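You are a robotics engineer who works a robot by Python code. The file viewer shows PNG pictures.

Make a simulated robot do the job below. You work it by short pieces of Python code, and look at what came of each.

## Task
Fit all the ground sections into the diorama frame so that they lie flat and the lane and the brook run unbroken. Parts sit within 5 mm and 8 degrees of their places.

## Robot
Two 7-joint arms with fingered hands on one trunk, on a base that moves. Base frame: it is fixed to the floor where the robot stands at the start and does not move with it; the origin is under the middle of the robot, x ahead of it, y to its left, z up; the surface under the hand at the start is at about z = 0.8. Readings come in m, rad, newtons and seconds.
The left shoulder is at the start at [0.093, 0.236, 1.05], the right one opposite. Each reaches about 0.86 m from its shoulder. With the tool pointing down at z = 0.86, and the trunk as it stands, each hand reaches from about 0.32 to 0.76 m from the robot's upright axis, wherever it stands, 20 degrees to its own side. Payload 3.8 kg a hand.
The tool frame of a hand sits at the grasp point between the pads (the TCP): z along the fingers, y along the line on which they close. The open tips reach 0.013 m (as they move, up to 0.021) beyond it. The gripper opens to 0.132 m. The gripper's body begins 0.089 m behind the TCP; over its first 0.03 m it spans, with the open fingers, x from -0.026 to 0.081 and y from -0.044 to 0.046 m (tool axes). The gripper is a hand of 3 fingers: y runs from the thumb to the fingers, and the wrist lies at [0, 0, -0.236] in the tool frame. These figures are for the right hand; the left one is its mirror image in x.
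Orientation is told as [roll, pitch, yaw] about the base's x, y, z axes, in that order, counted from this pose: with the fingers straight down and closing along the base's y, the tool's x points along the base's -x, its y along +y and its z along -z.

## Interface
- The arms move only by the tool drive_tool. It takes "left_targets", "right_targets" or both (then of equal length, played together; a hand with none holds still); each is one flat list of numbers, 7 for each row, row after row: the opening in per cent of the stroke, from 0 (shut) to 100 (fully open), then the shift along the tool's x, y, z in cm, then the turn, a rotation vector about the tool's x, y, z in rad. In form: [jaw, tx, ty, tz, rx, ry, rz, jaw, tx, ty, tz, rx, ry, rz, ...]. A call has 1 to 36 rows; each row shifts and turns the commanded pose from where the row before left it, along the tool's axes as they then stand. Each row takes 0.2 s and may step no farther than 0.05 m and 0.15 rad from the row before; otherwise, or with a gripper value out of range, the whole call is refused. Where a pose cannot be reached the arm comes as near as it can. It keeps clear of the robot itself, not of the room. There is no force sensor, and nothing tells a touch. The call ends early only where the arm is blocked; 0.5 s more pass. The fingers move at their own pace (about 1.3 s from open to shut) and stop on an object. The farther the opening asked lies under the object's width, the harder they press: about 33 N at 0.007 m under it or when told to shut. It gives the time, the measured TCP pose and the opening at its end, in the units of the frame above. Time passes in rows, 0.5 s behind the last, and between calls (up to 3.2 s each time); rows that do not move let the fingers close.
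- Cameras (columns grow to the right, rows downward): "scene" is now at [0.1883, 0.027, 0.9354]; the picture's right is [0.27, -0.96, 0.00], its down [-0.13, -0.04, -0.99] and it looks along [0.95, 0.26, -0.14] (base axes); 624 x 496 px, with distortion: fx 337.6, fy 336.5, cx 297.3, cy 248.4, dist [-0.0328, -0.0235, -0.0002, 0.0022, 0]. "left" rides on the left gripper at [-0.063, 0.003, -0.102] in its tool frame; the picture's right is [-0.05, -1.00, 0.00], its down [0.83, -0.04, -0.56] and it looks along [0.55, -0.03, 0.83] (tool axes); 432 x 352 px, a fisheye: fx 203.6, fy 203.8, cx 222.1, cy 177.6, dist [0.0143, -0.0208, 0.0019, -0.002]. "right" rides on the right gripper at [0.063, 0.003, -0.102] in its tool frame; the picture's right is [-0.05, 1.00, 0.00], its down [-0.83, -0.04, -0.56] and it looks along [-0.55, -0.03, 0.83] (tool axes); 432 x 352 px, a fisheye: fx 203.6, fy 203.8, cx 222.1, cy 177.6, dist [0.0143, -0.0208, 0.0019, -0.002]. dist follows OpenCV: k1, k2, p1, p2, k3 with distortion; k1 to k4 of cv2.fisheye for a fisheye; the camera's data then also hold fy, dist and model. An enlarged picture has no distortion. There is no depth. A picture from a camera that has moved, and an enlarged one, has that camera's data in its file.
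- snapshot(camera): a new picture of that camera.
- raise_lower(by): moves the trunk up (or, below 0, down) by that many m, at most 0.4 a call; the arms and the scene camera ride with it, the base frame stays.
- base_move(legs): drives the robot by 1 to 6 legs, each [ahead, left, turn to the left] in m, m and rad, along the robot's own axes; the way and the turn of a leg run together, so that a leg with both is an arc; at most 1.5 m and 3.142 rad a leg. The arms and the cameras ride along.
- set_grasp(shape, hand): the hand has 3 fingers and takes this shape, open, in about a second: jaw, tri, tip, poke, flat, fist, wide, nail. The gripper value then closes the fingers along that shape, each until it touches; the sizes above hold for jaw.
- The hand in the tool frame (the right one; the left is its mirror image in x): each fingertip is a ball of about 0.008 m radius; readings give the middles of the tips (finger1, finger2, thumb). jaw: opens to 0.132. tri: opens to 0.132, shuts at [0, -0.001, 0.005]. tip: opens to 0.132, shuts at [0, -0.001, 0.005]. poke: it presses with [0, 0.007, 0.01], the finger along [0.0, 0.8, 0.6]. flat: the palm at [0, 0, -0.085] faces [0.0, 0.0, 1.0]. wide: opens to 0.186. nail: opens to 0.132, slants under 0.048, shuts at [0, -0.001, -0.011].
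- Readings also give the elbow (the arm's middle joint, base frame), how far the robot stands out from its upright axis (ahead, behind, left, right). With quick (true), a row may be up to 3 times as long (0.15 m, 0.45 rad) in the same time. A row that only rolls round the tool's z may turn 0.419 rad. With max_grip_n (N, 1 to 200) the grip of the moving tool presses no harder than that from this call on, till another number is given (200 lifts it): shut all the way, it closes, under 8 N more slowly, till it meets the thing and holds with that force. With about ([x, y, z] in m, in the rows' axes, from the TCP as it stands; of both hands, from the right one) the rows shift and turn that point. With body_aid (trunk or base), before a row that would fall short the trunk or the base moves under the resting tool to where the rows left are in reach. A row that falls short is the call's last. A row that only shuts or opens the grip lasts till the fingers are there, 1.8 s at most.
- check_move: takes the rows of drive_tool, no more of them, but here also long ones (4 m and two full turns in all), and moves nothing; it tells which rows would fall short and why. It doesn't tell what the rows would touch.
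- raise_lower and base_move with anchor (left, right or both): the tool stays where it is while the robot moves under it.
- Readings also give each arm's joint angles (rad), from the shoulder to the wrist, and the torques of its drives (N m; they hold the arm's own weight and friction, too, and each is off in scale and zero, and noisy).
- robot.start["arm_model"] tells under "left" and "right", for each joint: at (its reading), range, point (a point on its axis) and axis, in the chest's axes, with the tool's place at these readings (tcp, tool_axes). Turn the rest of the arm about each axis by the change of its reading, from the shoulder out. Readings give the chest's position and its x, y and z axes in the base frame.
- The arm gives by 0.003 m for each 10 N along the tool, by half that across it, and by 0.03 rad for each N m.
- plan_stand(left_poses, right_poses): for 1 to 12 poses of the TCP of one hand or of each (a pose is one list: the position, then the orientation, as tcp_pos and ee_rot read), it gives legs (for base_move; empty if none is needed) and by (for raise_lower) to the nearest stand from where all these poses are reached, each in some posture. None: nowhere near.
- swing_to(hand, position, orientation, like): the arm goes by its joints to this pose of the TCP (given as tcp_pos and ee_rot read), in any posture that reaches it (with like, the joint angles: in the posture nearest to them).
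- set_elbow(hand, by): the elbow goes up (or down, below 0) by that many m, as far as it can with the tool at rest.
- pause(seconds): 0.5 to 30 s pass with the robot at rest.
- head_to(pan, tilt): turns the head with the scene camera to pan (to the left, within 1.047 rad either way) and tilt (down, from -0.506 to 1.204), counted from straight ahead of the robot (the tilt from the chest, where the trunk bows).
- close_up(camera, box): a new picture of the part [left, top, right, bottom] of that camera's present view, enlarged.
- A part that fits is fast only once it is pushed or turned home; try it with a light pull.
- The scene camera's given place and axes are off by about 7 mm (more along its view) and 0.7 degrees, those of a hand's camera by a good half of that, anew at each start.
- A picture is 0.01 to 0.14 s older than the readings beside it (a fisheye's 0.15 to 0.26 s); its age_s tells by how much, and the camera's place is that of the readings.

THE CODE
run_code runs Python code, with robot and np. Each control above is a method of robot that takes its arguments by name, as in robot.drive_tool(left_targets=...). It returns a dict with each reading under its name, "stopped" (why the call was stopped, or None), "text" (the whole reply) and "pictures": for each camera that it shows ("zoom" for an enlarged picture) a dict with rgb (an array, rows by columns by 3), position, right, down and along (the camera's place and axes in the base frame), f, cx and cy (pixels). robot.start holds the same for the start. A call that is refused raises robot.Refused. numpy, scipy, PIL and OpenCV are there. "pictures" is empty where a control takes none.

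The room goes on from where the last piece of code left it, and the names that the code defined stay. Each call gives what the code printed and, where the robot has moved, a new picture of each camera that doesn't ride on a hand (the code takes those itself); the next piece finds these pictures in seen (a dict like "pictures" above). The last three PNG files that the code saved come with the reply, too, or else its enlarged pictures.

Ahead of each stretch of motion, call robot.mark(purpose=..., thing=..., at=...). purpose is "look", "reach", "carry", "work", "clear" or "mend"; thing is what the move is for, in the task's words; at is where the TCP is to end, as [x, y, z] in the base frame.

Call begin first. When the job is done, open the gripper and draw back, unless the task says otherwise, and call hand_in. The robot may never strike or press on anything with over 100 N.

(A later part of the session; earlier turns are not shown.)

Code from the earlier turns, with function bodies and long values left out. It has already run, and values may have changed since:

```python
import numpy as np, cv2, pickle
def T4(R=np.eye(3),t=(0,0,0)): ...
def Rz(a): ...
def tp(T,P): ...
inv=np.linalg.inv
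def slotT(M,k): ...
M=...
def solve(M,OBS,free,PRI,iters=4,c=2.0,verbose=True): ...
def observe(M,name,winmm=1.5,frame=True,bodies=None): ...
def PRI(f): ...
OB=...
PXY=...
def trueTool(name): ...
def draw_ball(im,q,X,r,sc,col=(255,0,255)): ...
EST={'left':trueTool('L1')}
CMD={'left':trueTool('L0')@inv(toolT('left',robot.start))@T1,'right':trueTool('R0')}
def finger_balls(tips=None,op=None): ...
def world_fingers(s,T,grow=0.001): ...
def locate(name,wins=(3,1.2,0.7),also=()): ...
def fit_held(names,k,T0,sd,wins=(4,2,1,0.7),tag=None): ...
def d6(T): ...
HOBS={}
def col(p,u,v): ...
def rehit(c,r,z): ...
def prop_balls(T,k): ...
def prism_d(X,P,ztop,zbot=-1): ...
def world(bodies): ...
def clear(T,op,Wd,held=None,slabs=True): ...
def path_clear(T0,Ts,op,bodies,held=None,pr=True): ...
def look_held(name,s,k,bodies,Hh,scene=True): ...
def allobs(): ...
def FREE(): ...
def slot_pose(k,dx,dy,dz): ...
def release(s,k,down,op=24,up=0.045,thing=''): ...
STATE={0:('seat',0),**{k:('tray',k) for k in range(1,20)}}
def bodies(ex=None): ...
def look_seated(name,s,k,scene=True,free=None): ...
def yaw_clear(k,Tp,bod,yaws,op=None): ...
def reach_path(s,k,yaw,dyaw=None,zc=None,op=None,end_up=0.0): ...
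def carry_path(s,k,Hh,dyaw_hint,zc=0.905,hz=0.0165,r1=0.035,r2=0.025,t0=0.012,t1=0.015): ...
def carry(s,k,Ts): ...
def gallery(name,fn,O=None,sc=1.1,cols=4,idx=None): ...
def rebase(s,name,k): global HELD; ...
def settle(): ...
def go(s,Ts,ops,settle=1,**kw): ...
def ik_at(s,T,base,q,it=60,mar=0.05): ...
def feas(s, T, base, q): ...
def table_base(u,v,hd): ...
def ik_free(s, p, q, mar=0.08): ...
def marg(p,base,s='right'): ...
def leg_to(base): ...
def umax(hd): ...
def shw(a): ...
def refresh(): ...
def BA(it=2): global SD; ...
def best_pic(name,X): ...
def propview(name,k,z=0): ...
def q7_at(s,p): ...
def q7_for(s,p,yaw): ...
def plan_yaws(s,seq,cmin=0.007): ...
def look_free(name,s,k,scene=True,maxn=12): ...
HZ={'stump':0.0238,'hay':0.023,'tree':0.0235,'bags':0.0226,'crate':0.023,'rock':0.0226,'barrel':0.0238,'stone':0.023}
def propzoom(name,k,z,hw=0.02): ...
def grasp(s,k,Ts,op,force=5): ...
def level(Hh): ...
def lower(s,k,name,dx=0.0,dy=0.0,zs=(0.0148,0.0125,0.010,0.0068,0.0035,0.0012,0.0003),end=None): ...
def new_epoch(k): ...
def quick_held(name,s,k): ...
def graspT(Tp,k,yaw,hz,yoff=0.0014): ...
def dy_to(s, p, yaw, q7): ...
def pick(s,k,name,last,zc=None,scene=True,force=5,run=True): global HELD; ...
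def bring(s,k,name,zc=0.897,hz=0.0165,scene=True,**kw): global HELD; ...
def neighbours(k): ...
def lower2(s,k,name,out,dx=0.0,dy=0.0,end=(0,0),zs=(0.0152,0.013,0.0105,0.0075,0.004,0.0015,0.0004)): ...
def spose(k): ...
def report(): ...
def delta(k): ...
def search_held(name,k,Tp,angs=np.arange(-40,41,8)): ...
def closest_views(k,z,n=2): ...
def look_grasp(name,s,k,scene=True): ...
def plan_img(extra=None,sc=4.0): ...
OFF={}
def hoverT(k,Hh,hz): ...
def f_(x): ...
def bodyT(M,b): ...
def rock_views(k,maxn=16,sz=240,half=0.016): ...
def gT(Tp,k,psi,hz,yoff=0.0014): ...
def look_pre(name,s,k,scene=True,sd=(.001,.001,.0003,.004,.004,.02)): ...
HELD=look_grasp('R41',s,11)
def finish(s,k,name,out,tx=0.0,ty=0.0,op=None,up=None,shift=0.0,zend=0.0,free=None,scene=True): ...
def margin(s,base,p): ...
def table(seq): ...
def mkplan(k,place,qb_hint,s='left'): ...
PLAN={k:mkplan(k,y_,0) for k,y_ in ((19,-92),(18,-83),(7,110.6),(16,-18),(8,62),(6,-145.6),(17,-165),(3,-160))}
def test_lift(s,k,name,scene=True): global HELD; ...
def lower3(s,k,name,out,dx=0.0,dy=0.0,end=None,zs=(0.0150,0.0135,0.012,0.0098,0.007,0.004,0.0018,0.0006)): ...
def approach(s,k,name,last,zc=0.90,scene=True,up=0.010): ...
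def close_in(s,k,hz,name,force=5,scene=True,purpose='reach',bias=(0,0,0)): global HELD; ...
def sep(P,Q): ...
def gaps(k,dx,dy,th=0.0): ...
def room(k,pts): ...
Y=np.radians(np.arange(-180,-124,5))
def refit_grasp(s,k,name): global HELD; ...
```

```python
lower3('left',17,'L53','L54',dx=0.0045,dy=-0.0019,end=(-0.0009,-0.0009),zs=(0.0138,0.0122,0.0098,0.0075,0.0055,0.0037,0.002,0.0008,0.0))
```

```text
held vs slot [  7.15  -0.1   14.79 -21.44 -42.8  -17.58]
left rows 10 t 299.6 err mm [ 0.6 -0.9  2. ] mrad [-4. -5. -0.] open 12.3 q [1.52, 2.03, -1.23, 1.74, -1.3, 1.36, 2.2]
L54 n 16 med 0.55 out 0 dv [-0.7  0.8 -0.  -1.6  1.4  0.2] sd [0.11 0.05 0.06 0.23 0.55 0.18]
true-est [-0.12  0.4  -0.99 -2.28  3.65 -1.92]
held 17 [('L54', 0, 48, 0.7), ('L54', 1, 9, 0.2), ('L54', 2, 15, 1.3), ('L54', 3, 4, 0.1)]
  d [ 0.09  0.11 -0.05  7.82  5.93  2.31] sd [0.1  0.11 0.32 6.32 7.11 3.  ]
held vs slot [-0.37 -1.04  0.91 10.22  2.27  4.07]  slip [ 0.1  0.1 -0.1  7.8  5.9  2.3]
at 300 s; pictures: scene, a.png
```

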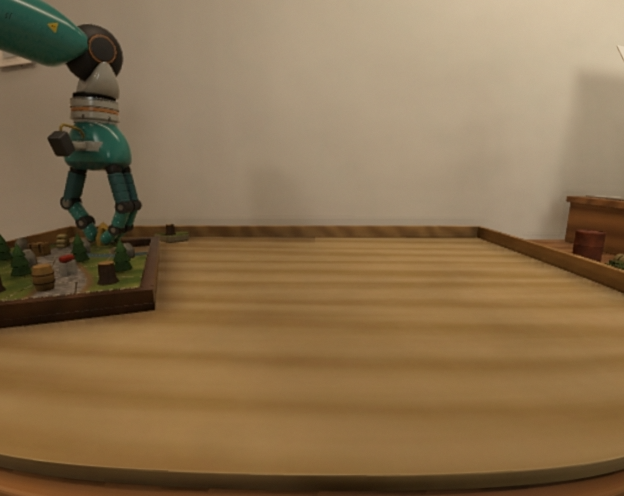

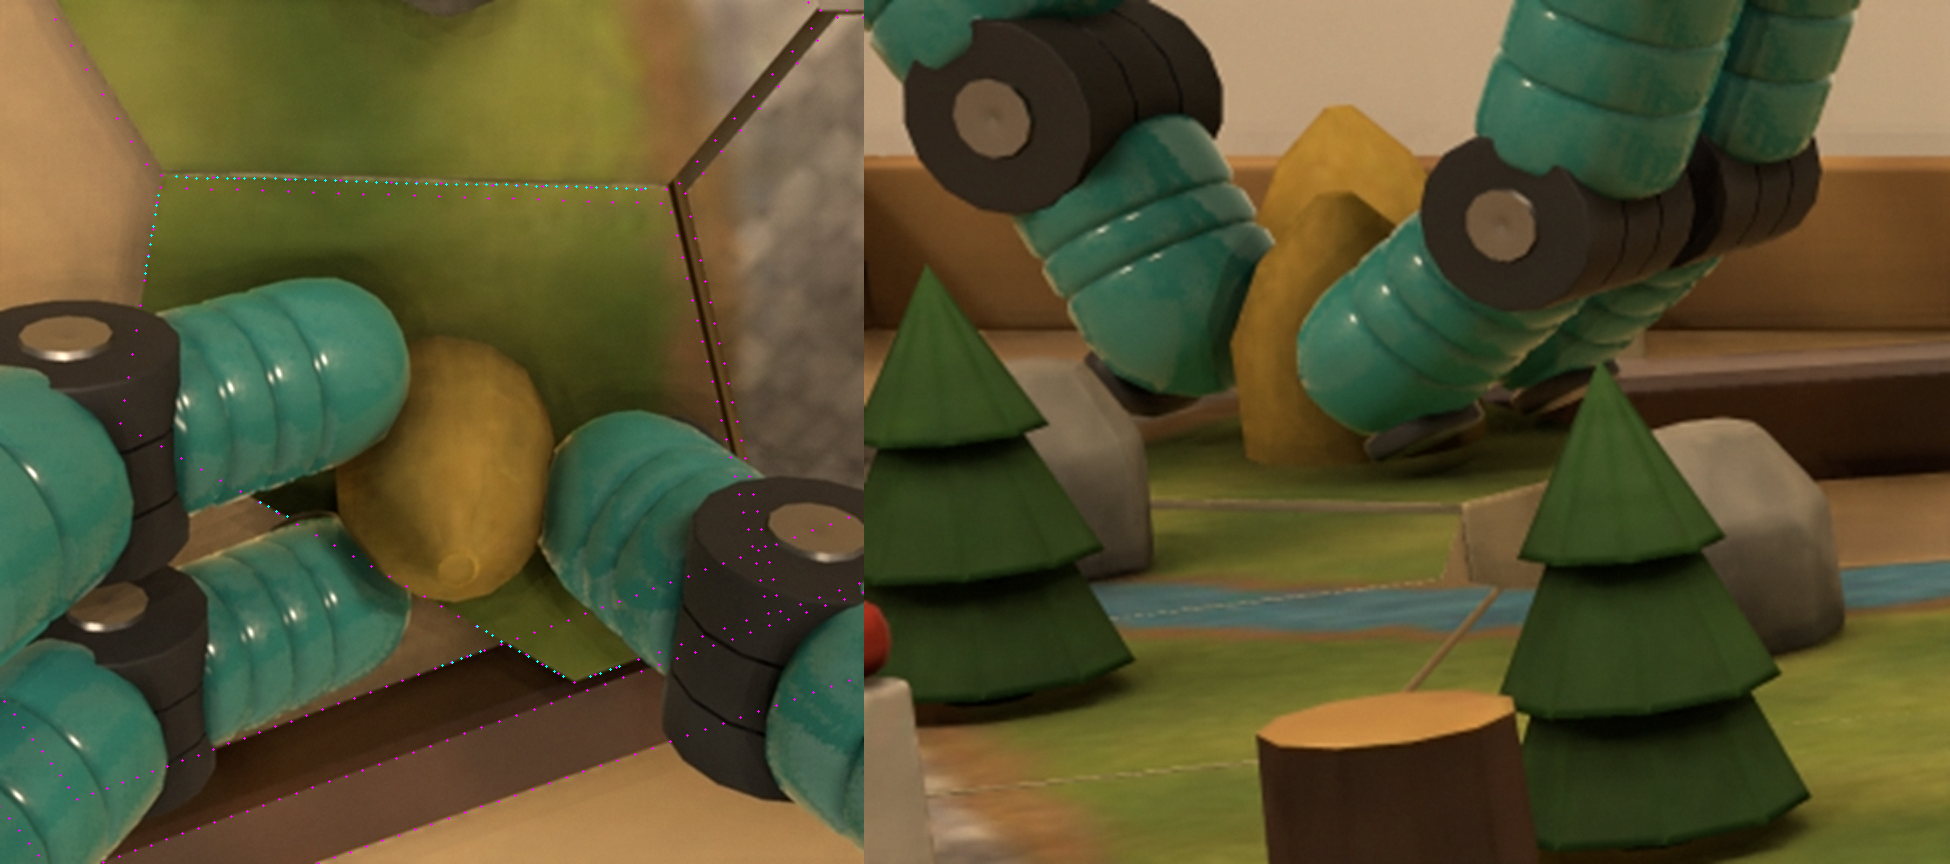

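```python
finish('left',17,'L54','L55',tx=-0.8e-3,ty=0.3e-3,op=25,zend=0.0001,up=0.05)
```

```text
now [-0.41 -1.08  0.95  2.4  -3.67  4.05] move [ 0.79  1.2  -0.85]
left rows 7 t 302.9 err mm [0.  0.8 0.6] mrad [-3. -0.  2.] open 24.4 q [1.56, 2.05, -1.13, 1.71, -1.27, 1.5, 2.19]
L55 64 dv [ 0.9 -0.1 -1.4 -2.5  0.5 -1.9] true-cmd [ 0.72 -1.97  0.23] true-est [-0.1   0.19 -0.45 -1.72  0.49 -4.1 ]
s_17 [-1.21  0.07  3.63] sd [0.03 0.04 1.68]
s2_6_1 [-1.07  0.14  1.77] sd [0.04 0.03 1.99]
s2_11_5 [-0.15 -0.31  8.62] sd [0.03 0.03 2.65]
out [('L55', (('seat2', 2, 3), 2), 6.4), ('L55', (('seat2', 16, 1), 3), 4.1), ('SL55', (('seat2', 19, 1), 4), 1.4)]
obs 9163 med 0.43 out 93
seated {1: [-0.6, -0.1, 1.0], 2: [0.3, 0.5, 3.1], 5: [-0.2, -0.8, 4.0], 6: [-1.1, 0.1, 1.5], 7: [0.7, -0.0, -3.1], 8: [-0.5, -0.6, 4.1], 9: [-0.0, -0.5, -0.1], 10: [0.1, 0.1, 1.7], 11: [-0.1, -0.3, 8.5], 12: [0.1, -0.2, -4.9], 13: [-0.6, 0.1, 0.7], 14: [0.2, -0.1, -8.8], 15: [0.1, -0.9, -5.7], 16: [0.1, -0.3, 0.2], 17: [-1.2, 0.1, 3.7], 18: [-0.2, -1.0, -1.9], 19: [0.1, 0.4, -6.2]}
at 303 s; pictures: scene, a.png
```

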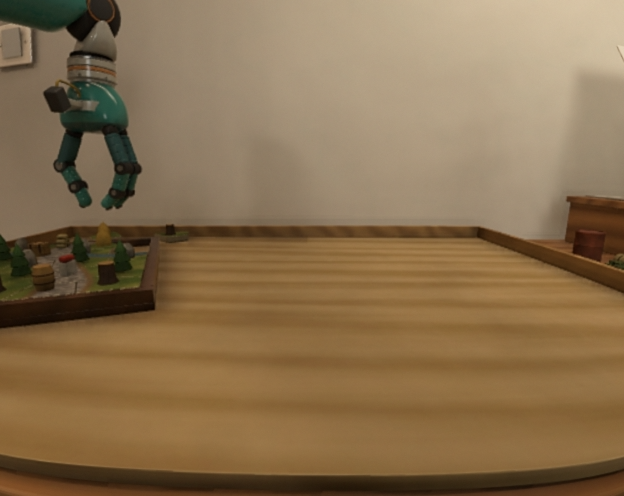

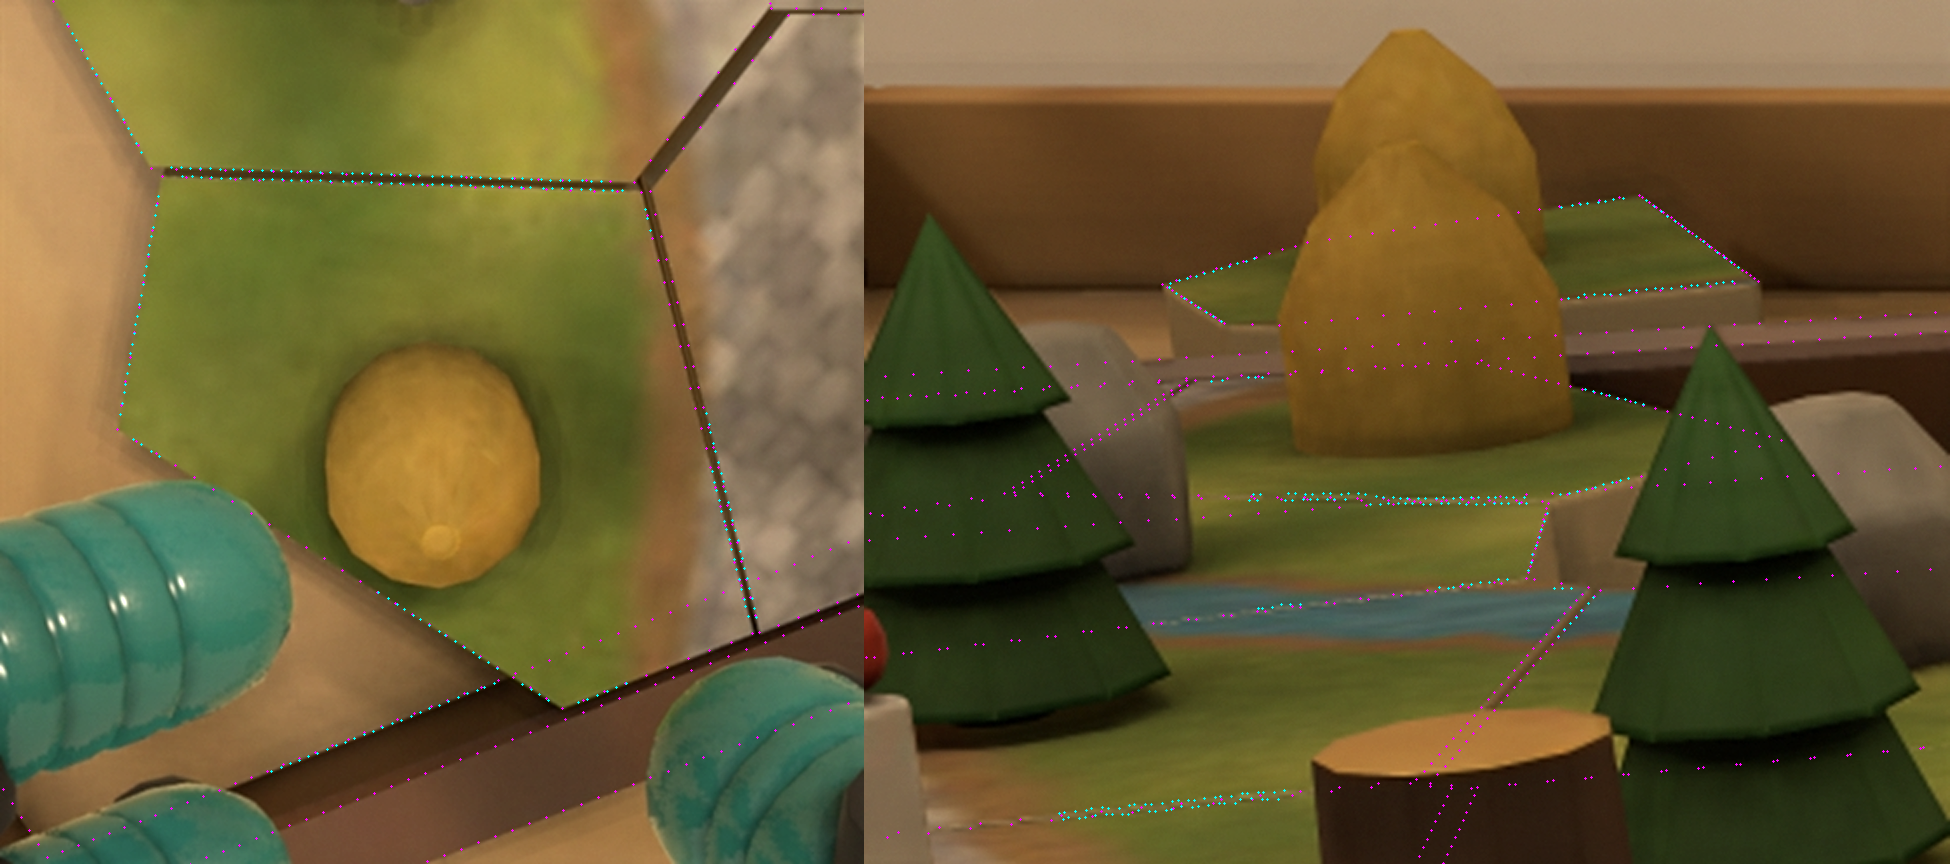

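```python
table([3,4]); table([4,3]); room(3,[(0,0),(-0.5,-0.3),(-0.6,0)]); room(4,[(0,0),(-0.5,-0.5)])
for k,ys in ((4,(-140,-150,-160,-170,-180)),(3,(-150,-160,-170))):
    for y_ in ys:
        p_=mkplan(k,y_,0); print('   thumb',round(y_-90+49.6),'pick clr',(yaw_clear(k,bodyT(M,STATE[k]),bodies(k),[p_['pick']])*1000).round(0))
```

```text
thumb  -180 -165 -150 -135 -120 -105  -90  -75  -60  -45  -30  -15    0   15   30   45   60   75   90  105  120  135  150  165
 3 hay   14   13   15   20   20   16   10    3    0    4    1    1    6    8    5    7   11    9   12    9   10    8    9   14
 4 stu   -2   -3   -2    2    5   10    6    6    2   -1   -4   -8   -9   -2   -8   -8   -4   -2   -1    1   -3   -0    6    2
thumb  -180 -165 -150 -135 -120 -105  -90  -75  -60  -45  -30  -15    0   15   30   45   60   75   90  105  120  135  150  165
 4 stu   -2   -3   -2    2    5   10   10    6    2   -1   -4   -8   -9   -2   -8   -8   -4   -2    1    5   10   10    6    2
 3 hay   14   13   13    8    1   -5   -3   -2   -5   -1    1    1    6    8    5    7   11    8    4    3    6    8    9   14
(0, 0) {11: np.float64(0.9), 15: np.float64(1.7), 17: np.float64(1.8), 19: np.float64(0.5), 'R': np.float64(0.2)}
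(-0.5, -0.3) {11: np.float64(0.4), 15: np.float64(1.4), 17: np.float64(1.6), 19: np.float64(-0.0), 'R': np.float64(0.7)}
(-0.6, 0) {11: np.float64(0.3), 15: np.float64(1.6), 17: np.float64(1.3), 19: np.float64(0.1), 'R': np.float64(0.8)}
(0, 0) {17: np.float64(1.8), 'R': np.float64(0.2), 'T': np.float64(0.2)}
(-0.5, -0.5) {17: np.float64(1.1), 'R': np.float64(0.7), 'T': np.float64(0.7)}
4 pick -143 place -140 turn 3 q7 2.33 2.62
   thumb -180 pick clr [16.]
4 pick -153 place -150 turn 3 q7 2.16 2.44
   thumb -190 pick clr [20.]
4 pick -163 place -160 turn 3 q7 1.99 2.27
   thumb -200 pick clr [23.]
4 pick -173 place -170 turn 3 q7 1.81 2.10
   thumb -210 pick clr [26.]
4 pick 177 place -180 turn 3 q7 1.64 1.92
   thumb -220 pick clr [27.]
3 pick -134 place -150 turn -16 q7 2.23 2.57
   thumb -190 pick clr [18.]
3 pick -144 place -160 turn -16 q7 2.06 2.40
   thumb -200 pick clr [22.]
3 pick -154 place -170 turn -16 q7 1.88 2.23
   thumb -210 pick clr [27.]
at 303 s; pictures: none, as the robot has not moved
```

```python
PLAN[4]=mkplan(4,168,0); PLAN[3]=mkplan(3,-152,0); HZ['stump']=0.0232
pick('left',4,'L56','L55',zc=0.895)
```

```text
4 pick 165 place 168 turn 3 q7 1.43 1.71
3 pick -136 place -152 turn -16 q7 2.20 2.54
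 clr f 32 34 46 53 52 34 25 22
turn -30 rows 8
left rows 10 t 307.3 err mm [ 1.7 -1.2 -0.4] mrad [ 6.  6. -7.] open 2.7 q [1.62, 1.54, -1.11, 0.99, -1.45, 1.56, 1.41]
L56 n 6 med 0.41 out 0 dv [ 0.1 -0.2 -0.7  0.2  1.8 -1.7] sd [0.27 0.17 0.17 1.51 1.56 0.85]
true-cmd [ 0.55 -0.39 -1.16] true-est [-0.7  -0.92  1.96  3.93 -7.69  6.34]
SL56 n 43 med 0.82 out 0 dv [-0.1  0.2 -0.1 -0.3  0.1  0.5] sd [0.14 0.1  0.21 0.19 0.27 0.33]
search (62, 0)
held 4 [('L56', 2, 24, 0.4), ('L56', 3, 35, 0.9), ('SL56', 0, 37, 0.4), ('SL56', 1, 5, 6.7), ('SL56', 2, 18, 1.1), ('SL56', 3, 25, 1.6)]
  d [ 0.05 -0.   -0.   -1.73  2.81  1.95] sd [0.08 0.09 0.09 3.79 3.88 2.87]
moved on the tray [-0.6 -0.4 -0.1 -0.5  3.5  2. ] prop in tool [ 0.1  2.4 21.2] tilt in tool [-5. -2.] tips [[-0.0122, 0.01, 0.0048], [0.0126, 0.0095, 0.0055], [-0.0001, -0.0119, 0.0045]]
at 307 s; pictures: scene, a.png
```

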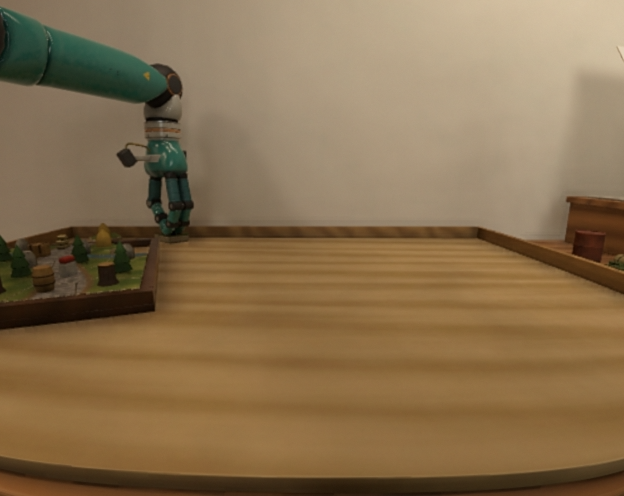

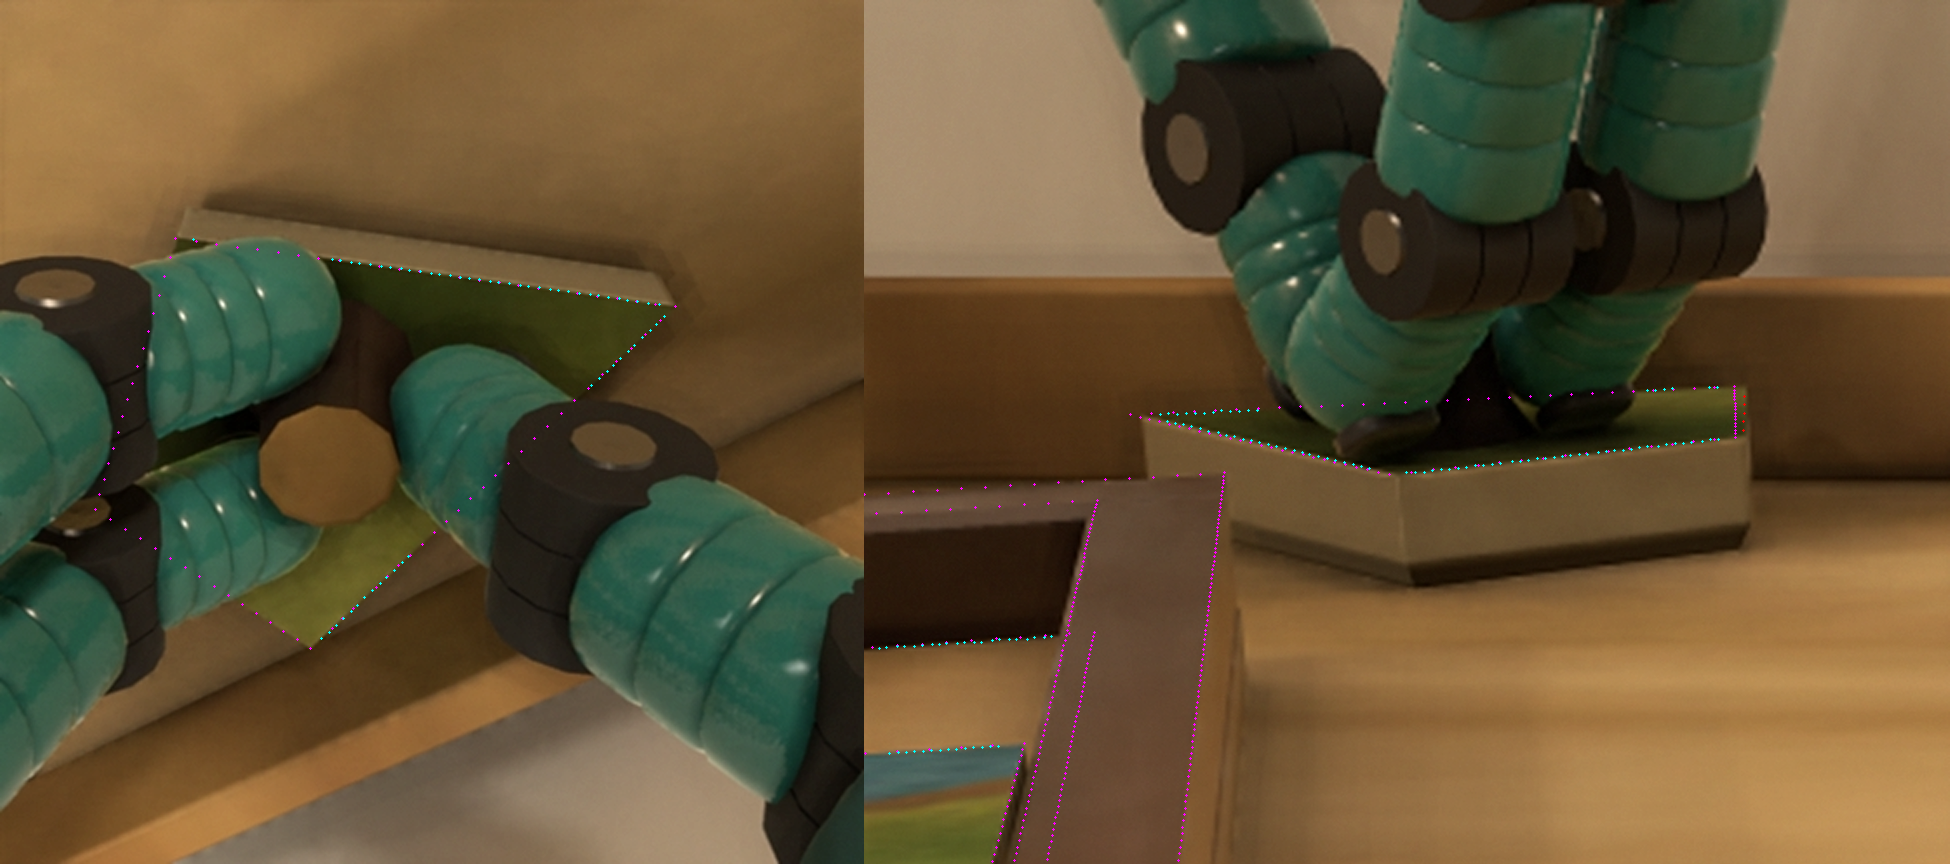

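```python
refit_grasp('left',4,'L56')
OFF[4]=(-0.0004,-0.0002)
bring('left',4,'L57',zc=0.885,hz=0.018,r1=0.02,r2=0.015)
```

```text
held 4 [('L56', 1, 3, 0.4), ('L56', 2, 24, 0.3), ('L56', 3, 35, 0.5), ('SL56', 0, 36, 0.7), ('SL56', 1, 5, 7.7), ('SL56', 2, 18, 0.6), ('SL56', 3, 25, 1.9)]
  d [-0.02 -0.   -0.05 -0.    0.28 -1.51] sd [0.06 0.07 0.06 0.95 0.94 2.29]
[('L56', 1, 0.4), ('L56', 2, 0.5), ('L56', 3, 0.7), ('SL56', 0, 0.7), ('SL56', 1, 6.7), ('SL56', 2, 0.7), ('SL56', 3, 1.8)] dv [ 0.2 -0.2 -0.7 -0.1  1.5 -1.6] true-cmd [ 0.55 -0.4  -1.1 ] prop in tool [ 0.2  2.4 21.3]
turn 3 rows 7
 clr f 27 33 47 43 32 18 12
 clr h 12 13 28 29 25 9 6(rim)
left rows 7 t 309.2 err mm [ 0.4 -1.2 -0.4] mrad [-1.  1.  5.] open 4.0 q [1.48, 1.95, -1.11, 1.64, -1.27, 1.43, 1.72]
L57 n 57 med 0.77 out 1 dv [ 0.3  0.8  0.5 -0.2 -0.2 -0.8] sd [0.04 0.05 0.03 0.36 0.23 0.16]
true-cmd [ 1.42 -1.75 -1.54] true-est [ 1.13  1.18  0.56 -0.98 -1.95 -3.83]
held 4 [('L57', 1, 4, 0.2), ('L57', 2, 28, 0.0), ('L57', 3, 32, 0.1)]
  d [ -0.36   0.25  -0.9  -20.84  46.29  -4.34] sd [ 0.18  0.44  0.7  19.12 17.69  9.39]
SL57 n 40 med 0.79 out 0 dv [-0.1  0.3 -0.2  0.1  0.1  0.4] sd [0.15 0.11 0.21 0.21 0.31 0.33]
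held 4 [('L57', 1, 5, 0.8), ('L57', 2, 28, 0.5), ('L57', 3, 32, 0.6), ('SL57', 0, 49, 0.5), ('SL57', 1, 6, 0.6), ('SL57', 2, 25, 1.4), ('SL57', 3, 27, 0.3)]
  d [ -0.54  -0.2   -0.13 -10.53  60.2    3.38] sd [0.05 0.07 0.06 2.74 2.19 2.43]
held vs slot [  0.63  -0.66  17.28 -12.57  61.15   7.18]  slip [ -0.5  -0.2  -0.1 -10.5  60.2   3.4]
at 310 s; pictures: scene, a.png
```

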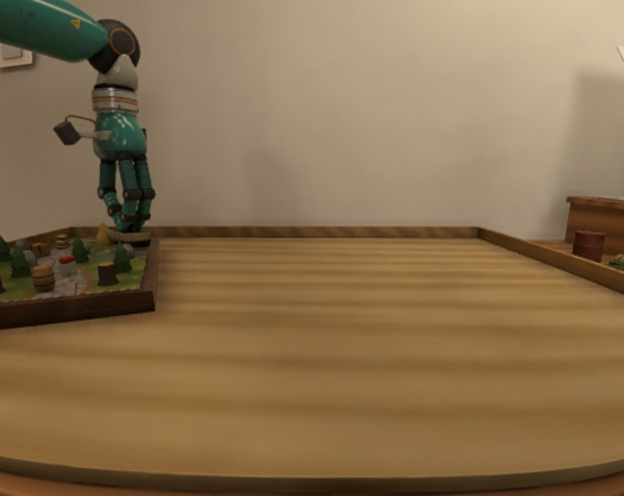

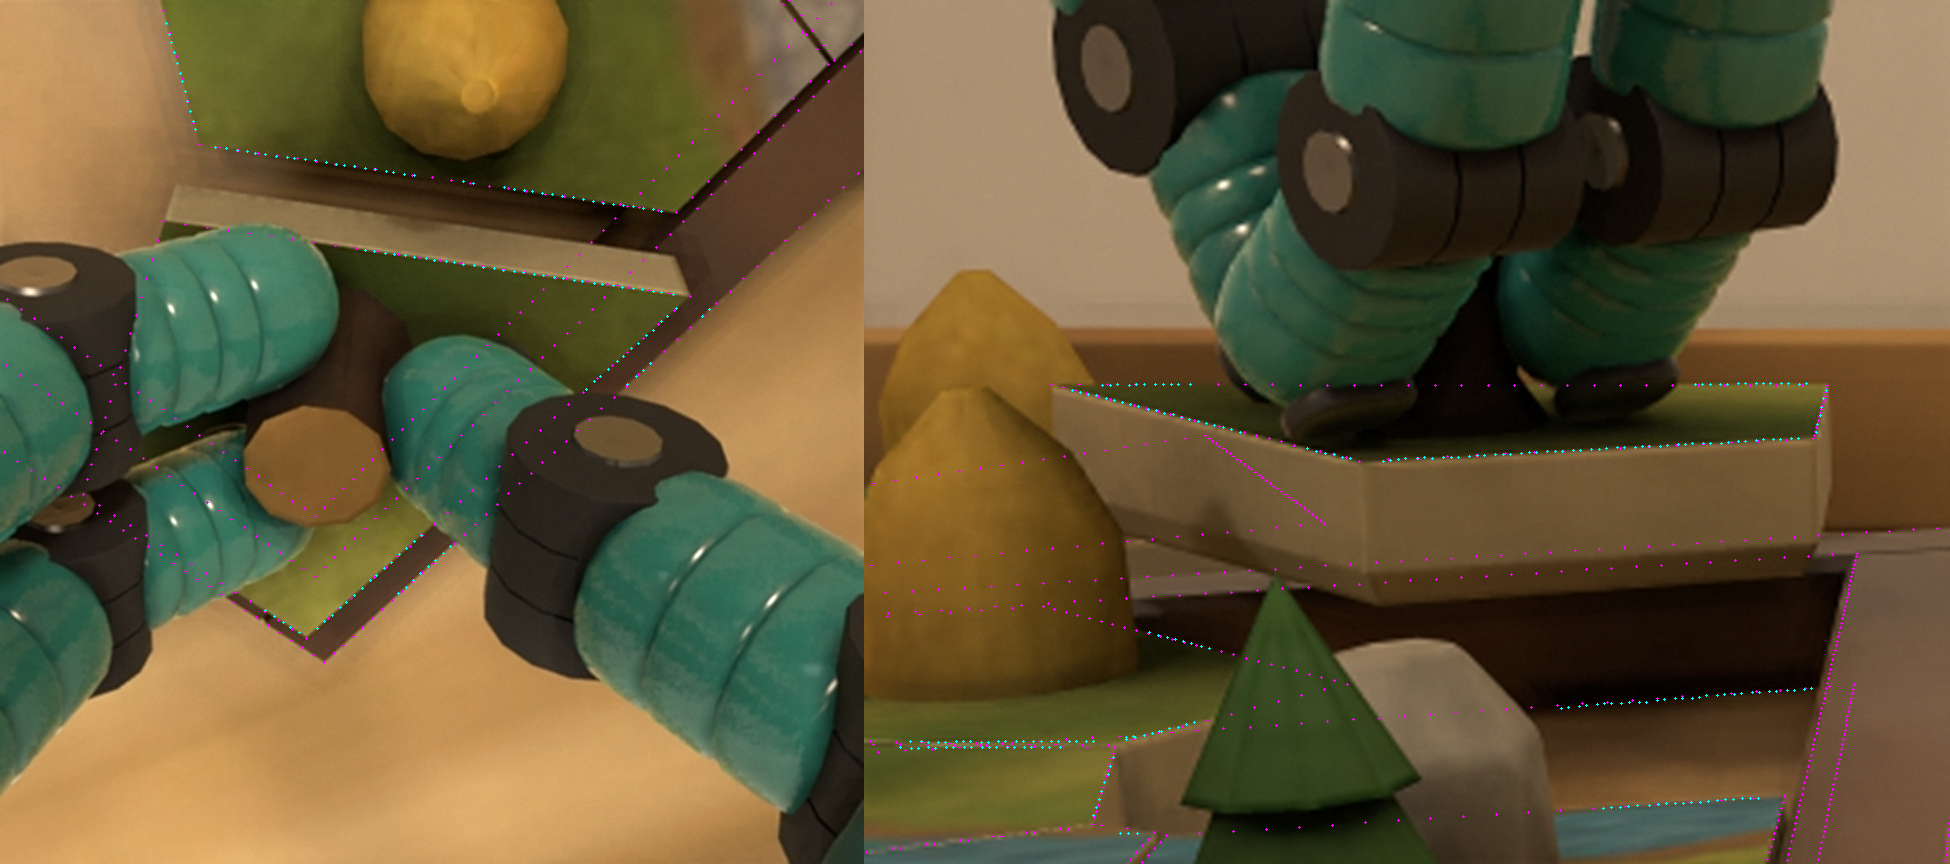

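```python
lower3('left',4,'L57','L58',dx=-0.0008,dy=-0.0009,end=(-0.0002,-0.0003),zs=(0.0152,0.0132,0.0112,0.009,0.0065,0.0038,0.0014,-0.0001))
```

```text
held vs slot [  0.63  -0.66  17.28 -12.57  61.15   7.18]
left rows 9 t 311.8 err mm [-0.1 -1.1  1.3] mrad [-4. -0.  0.] open 4.2 q [1.44, 1.99, -1.15, 1.67, -1.23, 1.29, 1.68]
L58 n 14 med 0.63 out 0 dv [ 1.1  0.   0.  -0.6  1.2 -0.5] sd [0.14 0.11 0.15 0.75 0.9  0.25]
true-est [-0.19  0.14 -0.21 -1.64  0.08 -1.26]
held 4 [('L58', 1, 4, 0.3), ('L58', 2, 28, 0.3), ('L58', 3, 30, 0.7)]
  d [-0.09  0.05  0.22 -2.25 -5.93  4.78] sd [0.13 0.19 0.33 9.94 7.52 4.67]
held vs slot [-0.36 -0.5   0.33 -3.57 -6.99  5.96]  slip [-0.1  0.   0.2 -2.2 -5.9  4.8]
at 312 s; pictures: scene, a.png
```

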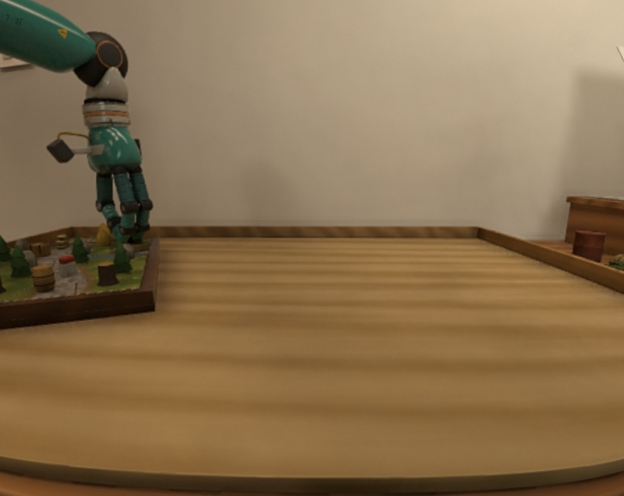

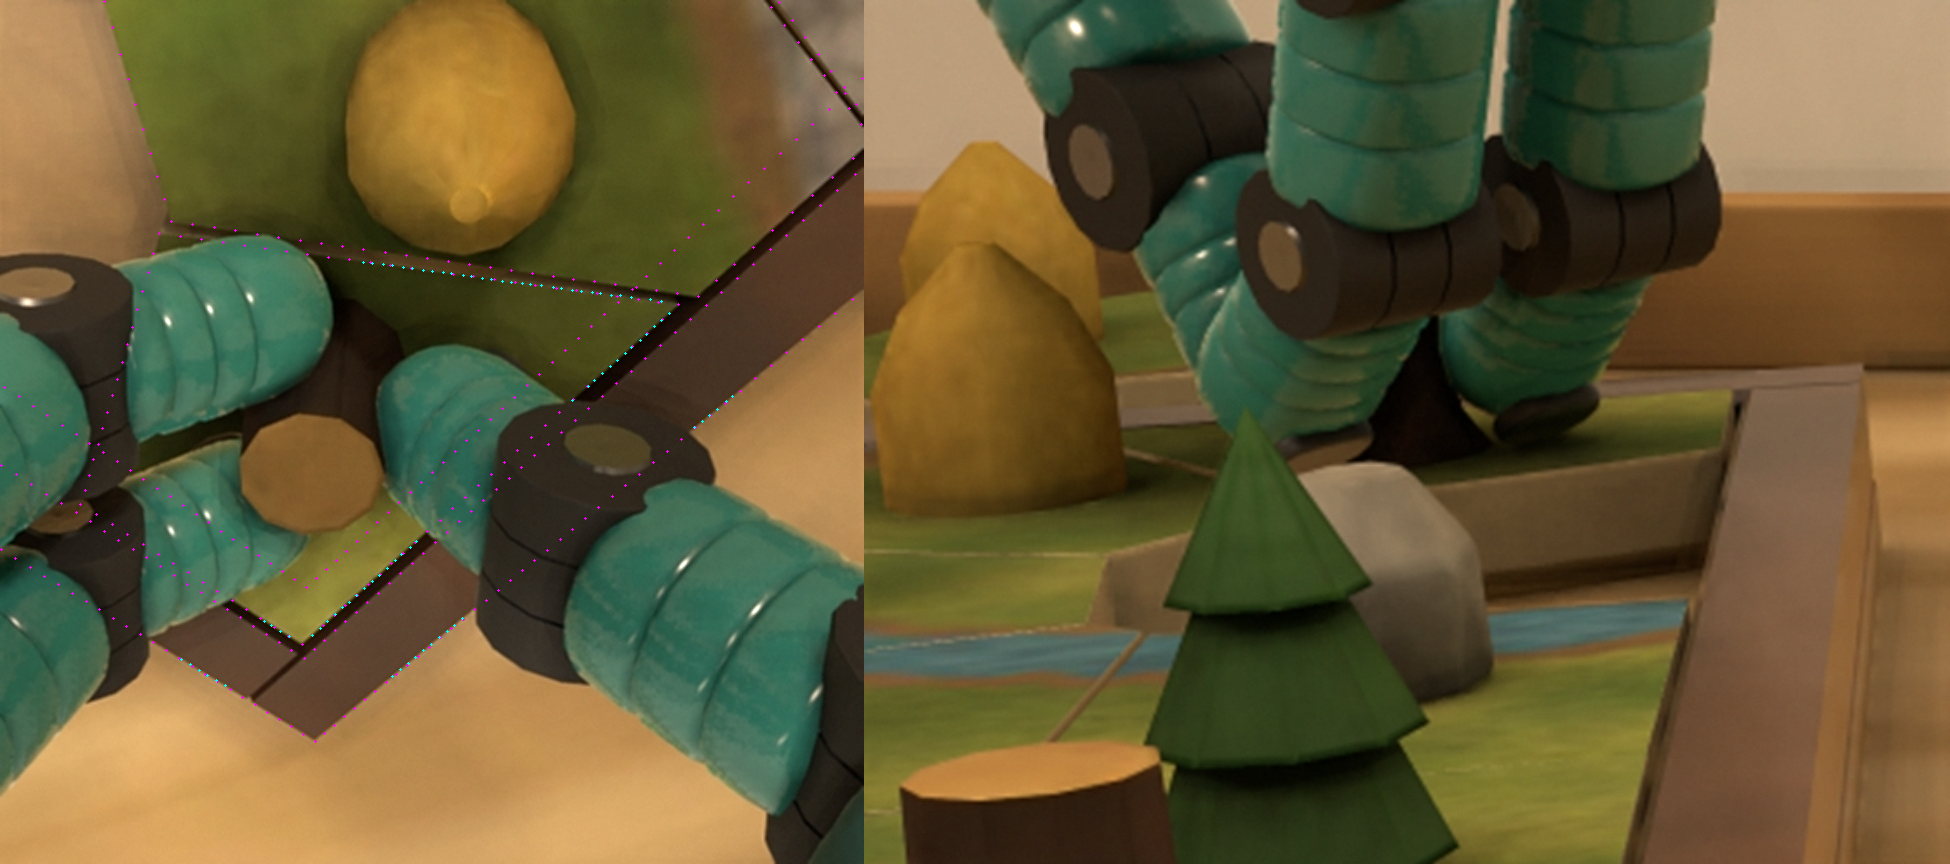

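```python
finish('left',4,'L58','L59',tx=0.0,ty=0.6e-3,op=19,zend=0.0001,up=0.045)
```

```text
now [-0.32 -0.52  0.17 -1.33 -1.06  5.96] move [ 1.09  0.54 -0.07]
left rows 7 t 314.9 err mm [-0.  -0.6  1.5] mrad [-1. -2. -3.] open 18.7 q [1.48, 2.01, -1.06, 1.64, -1.22, 1.42, 1.67]
L59 62 dv [-1.2  0.3 -0.2 -1.8  0.5 -2.4] true-cmd [ 0.77 -2.06 -0.21] true-est [-0.43  0.34 -1.13 -0.46 -0.07  2.79]
s_4 [ 0.1   0.46 -0.82] sd [0.05 0.05 2.43]
s2_17_1 [-1.19  0.05  4.63] sd [0.03 0.03 1.36]
out [('SL59', (('seat2', 19, 1), 1), -3.7)]
obs 9444 med 0.43 out 95
seated {1: [-0.6, -0.1, 1.0], 2: [0.3, 0.5, 3.3], 4: [0.1, 0.5, -0.9], 5: [-0.1, -0.8, 3.3], 6: [-1.0, 0.2, 1.4], 7: [0.6, -0.0, -3.0], 8: [-0.5, -0.6, 4.4], 9: [-0.0, -0.5, -0.2], 10: [0.1, 0.1, 1.7], 11: [-0.1, -0.3, 1.9], 12: [0.1, -0.2, -4.2], 13: [-0.6, 0.1, 0.6], 14: [0.2, -0.1, -8.9], 15: [0.1, -1.0, -5.7], 16: [0.1, -0.2, 0.1], 17: [-1.2, 0.1, 4.7], 18: [-0.2, -1.0, -1.4], 19: [0.1, 0.3, -6.1]}
at 315 s; pictures: scene, a.png
```

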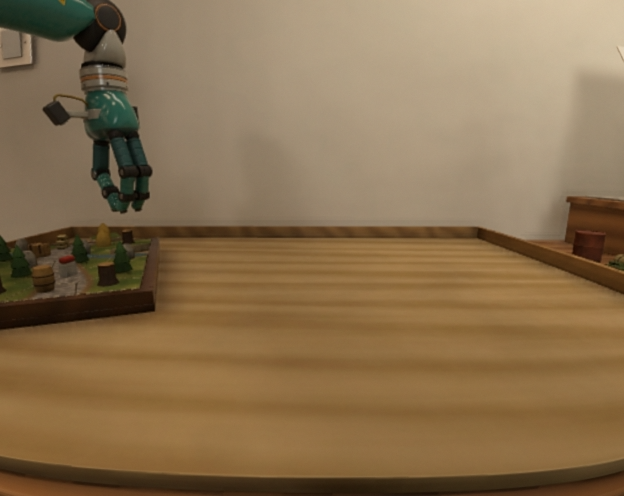

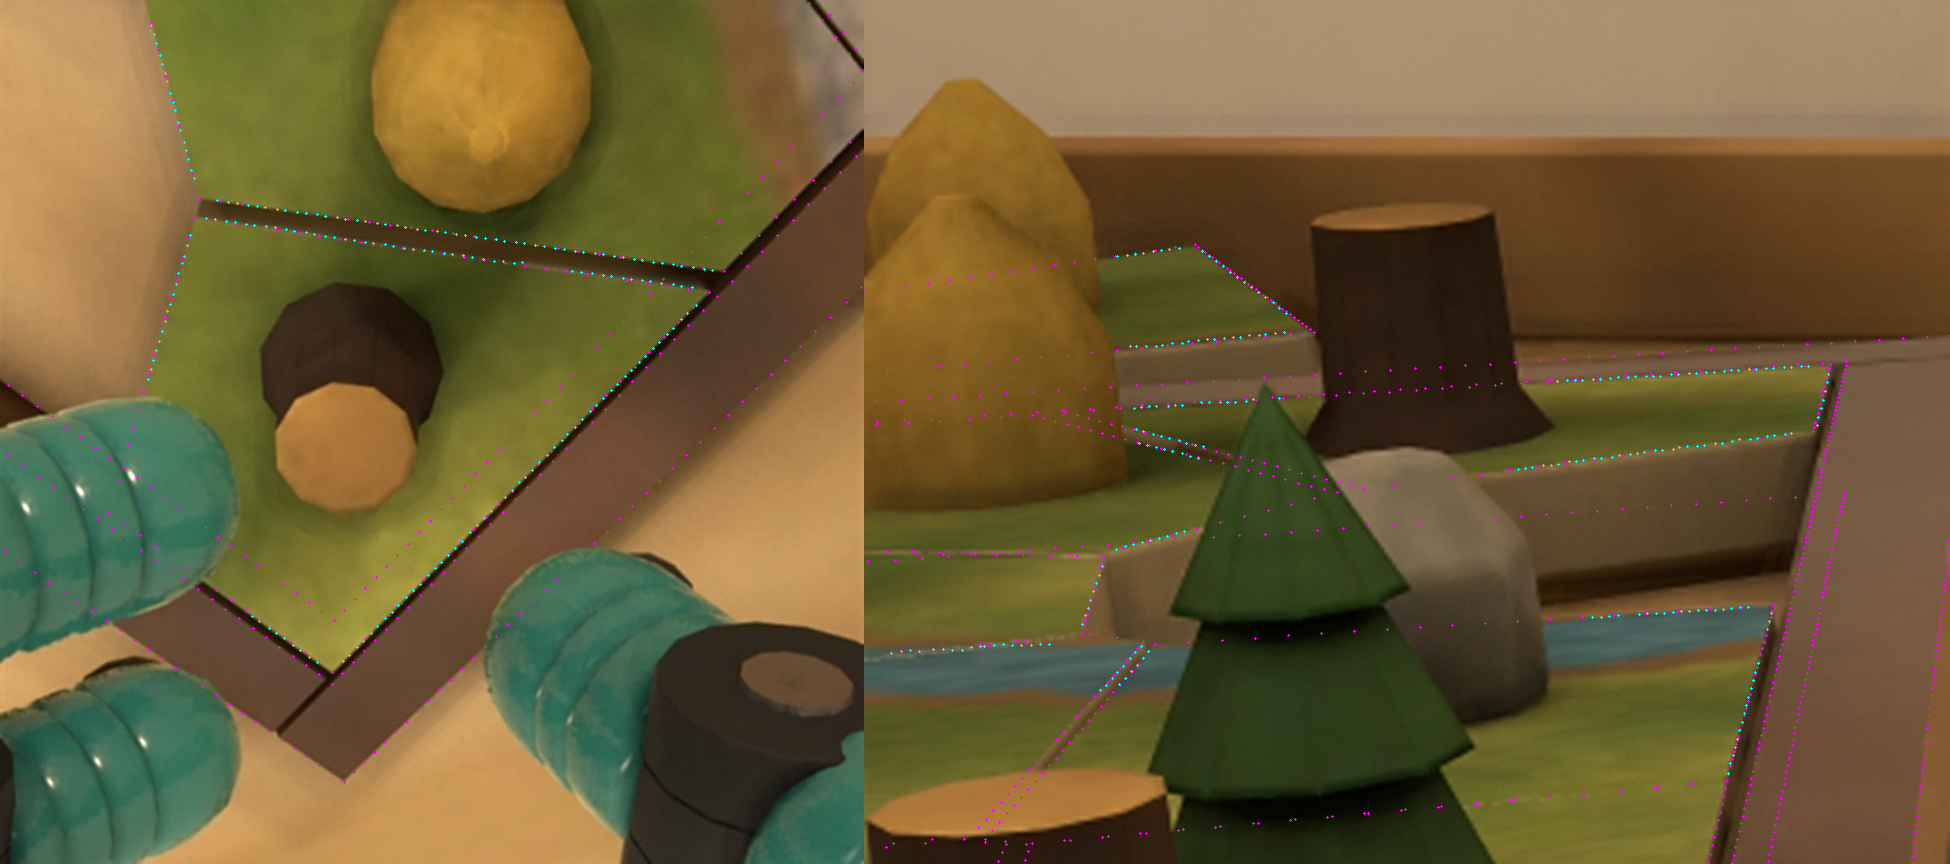

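```python
room(3,[(0,0),(-0.3,0),(-0.3,0.3),(-0.5,0.3),(-0.3,0.6)])
approach('left',3,'L60','L59',zc=0.895)
```

```text
(0, 0) {4: np.float64(1.3), 11: np.float64(1.0), 15: np.float64(1.7), 17: np.float64(1.8), 19: np.float64(0.6), 'R': np.float64(0.2)}
(-0.3, 0) {4: np.float64(1.2), 11: np.float64(0.7), 15: np.float64(1.7), 17: np.float64(1.5), 19: np.float64(0.3), 'R': np.float64(0.5)}
(-0.3, 0.3) {4: np.float64(0.9), 11: np.float64(0.7), 15: np.float64(2.0), 17: np.float64(1.3), 19: np.float64(0.6), 'R': np.float64(0.5)}
(-0.5, 0.3) {4: np.float64(0.8), 11: np.float64(0.5), 15: np.float64(2.0), 17: np.float64(1.2), 19: np.float64(0.4), 'R': np.float64(0.7)}
(-0.3, 0.6) {4: np.float64(0.6), 11: np.float64(0.8), 15: np.float64(2.3), 17: np.float64(1.2), 19: np.float64(0.8), 'R': np.float64(0.5)}
 clr f 29 30 35 44 56 62 50 46 31 24
turn 57 rows 10
left rows 10 t 317.9 err mm [ 0.6 -0.8  1. ] mrad [ 1. -1.  3.] open 28.7 q [1.48, 1.7, -1.11, 0.9, -1.33, 1.52, 2.2]
L60 n 11 med 1.03 out 0 dv [-0.1  0.1  1.  -0.7 -1.2  0.3] sd [0.15 0.22 0.09 1.46 0.78 0.95]
true-cmd [ 1.54 -2.6   0.33] true-est [ 0.28  1.17 -0.64 -0.83  0.28  0.27]
SL60 n 47 med 0.69 out 1 dv [-0.2  0.2 -0.1  0.2  0.1  0.1] sd [0.14 0.09 0.19 0.18 0.25 0.31]
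prop in tool [-0.3  0.2 32.6] tilt [0. 1.]
at 318 s; pictures: scene, a.png
```

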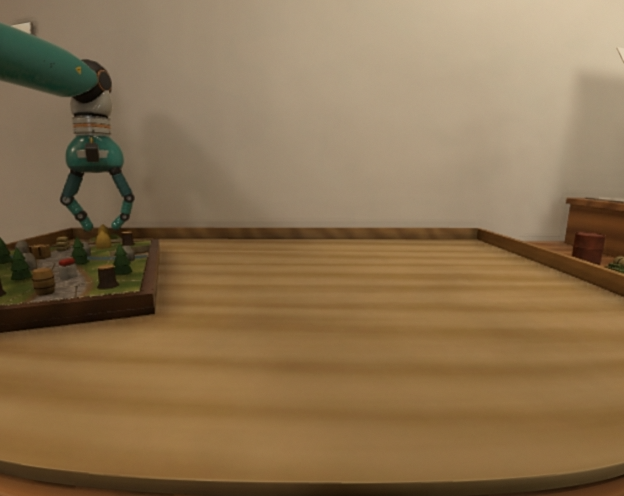

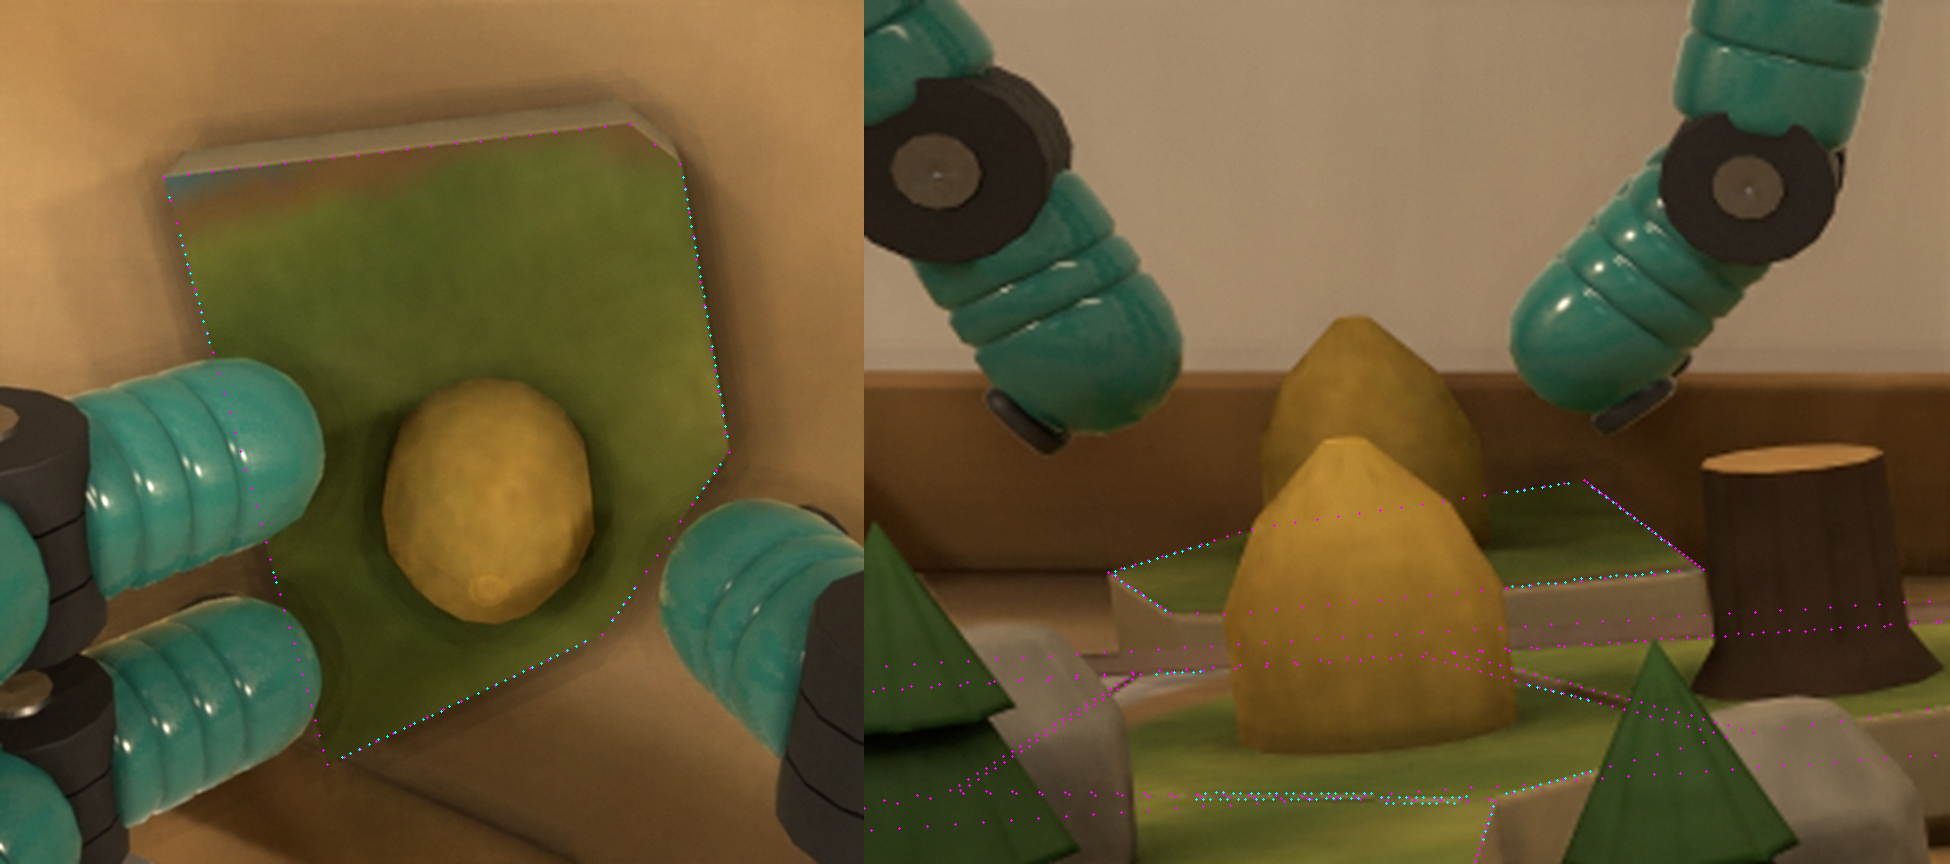

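```python
close_in('left',3,0.0221,'L61'); refit_grasp('left',3,'L61')
```

```text
left rows 5 t 320.7 err mm [ 0.3 -0.3 -0.3] mrad [ 1. -1.  1.] open 11.9 q [1.45, 1.7, -1.12, 0.92, -1.31, 1.49, 2.2]
L61 n 4 med 0.49 out 0 dv [ 0.  -0.5 -0.8  0.8  0.6 -0.4] sd [0.43 0.5  0.42 1.86 1.35 1.62]
true-cmd [ 1.26 -2.23 -0.72] true-est [ 0.08 -0.41  1.05  1.78  1.03 -1.22]
SL61 n 45 med 0.73 out 1 dv [-0.1  0.1 -0.2  0.1  0.   0.1] sd [0.15 0.11 0.19 0.22 0.3  0.32]
search (65, 16)
held 3 [('L61', 2, 12, 1.9), ('L61', 3, 25, 0.8), ('L61', 5, 26, 0.7), ('SL61', 1, 13, 0.1), ('SL61', 2, 11, 0.9), ('SL61', 5, 9, 0.5)]
  d [-0.03  0.15 -0.41  2.57 -3.33  3.35] sd [0.05 0.16 0.11 4.05 3.64 3.08]
moved on the tray [ 1.2 -0.2  0.2 -2.6  6.3 26. ] prop in tool [-0.2  3.1 20.8] tilt in tool [5. 4.] tips [[-0.0123, 0.015, 0.005], [0.0123, 0.014, 0.0062], [-0.0003, -0.0146, 0.0045]]
held 3 [('L61', 2, 13, 1.5), ('L61', 3, 25, 1.2), ('L61', 5, 26, 1.0), ('SL61', 1, 21, 1.0), ('SL61', 2, 10, 1.2), ('SL61', 4, 3, 2.3), ('SL61', 5, 9, 0.9)]
  d [ 0.02  0.01  0.12 -0.58  0.13 -1.03] sd [0.04 0.1  0.06 0.96 0.96 2.62]
[('L61', 2, 0.3), ('L61', 3, 1.2), ('L61', 5, 0.5), ('SL61', 1, 1.2), ('SL61', 2, 0.8), ('SL61', 5, 1.4)] dv [ 0.1 -0.6 -0.6  1.2  0.9 -0.2] true-cmd [ 1.15 -2.2  -0.96] prop in tool [-0.3  3.1 20.6]
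at 321 s; pictures: scene, a.png
```

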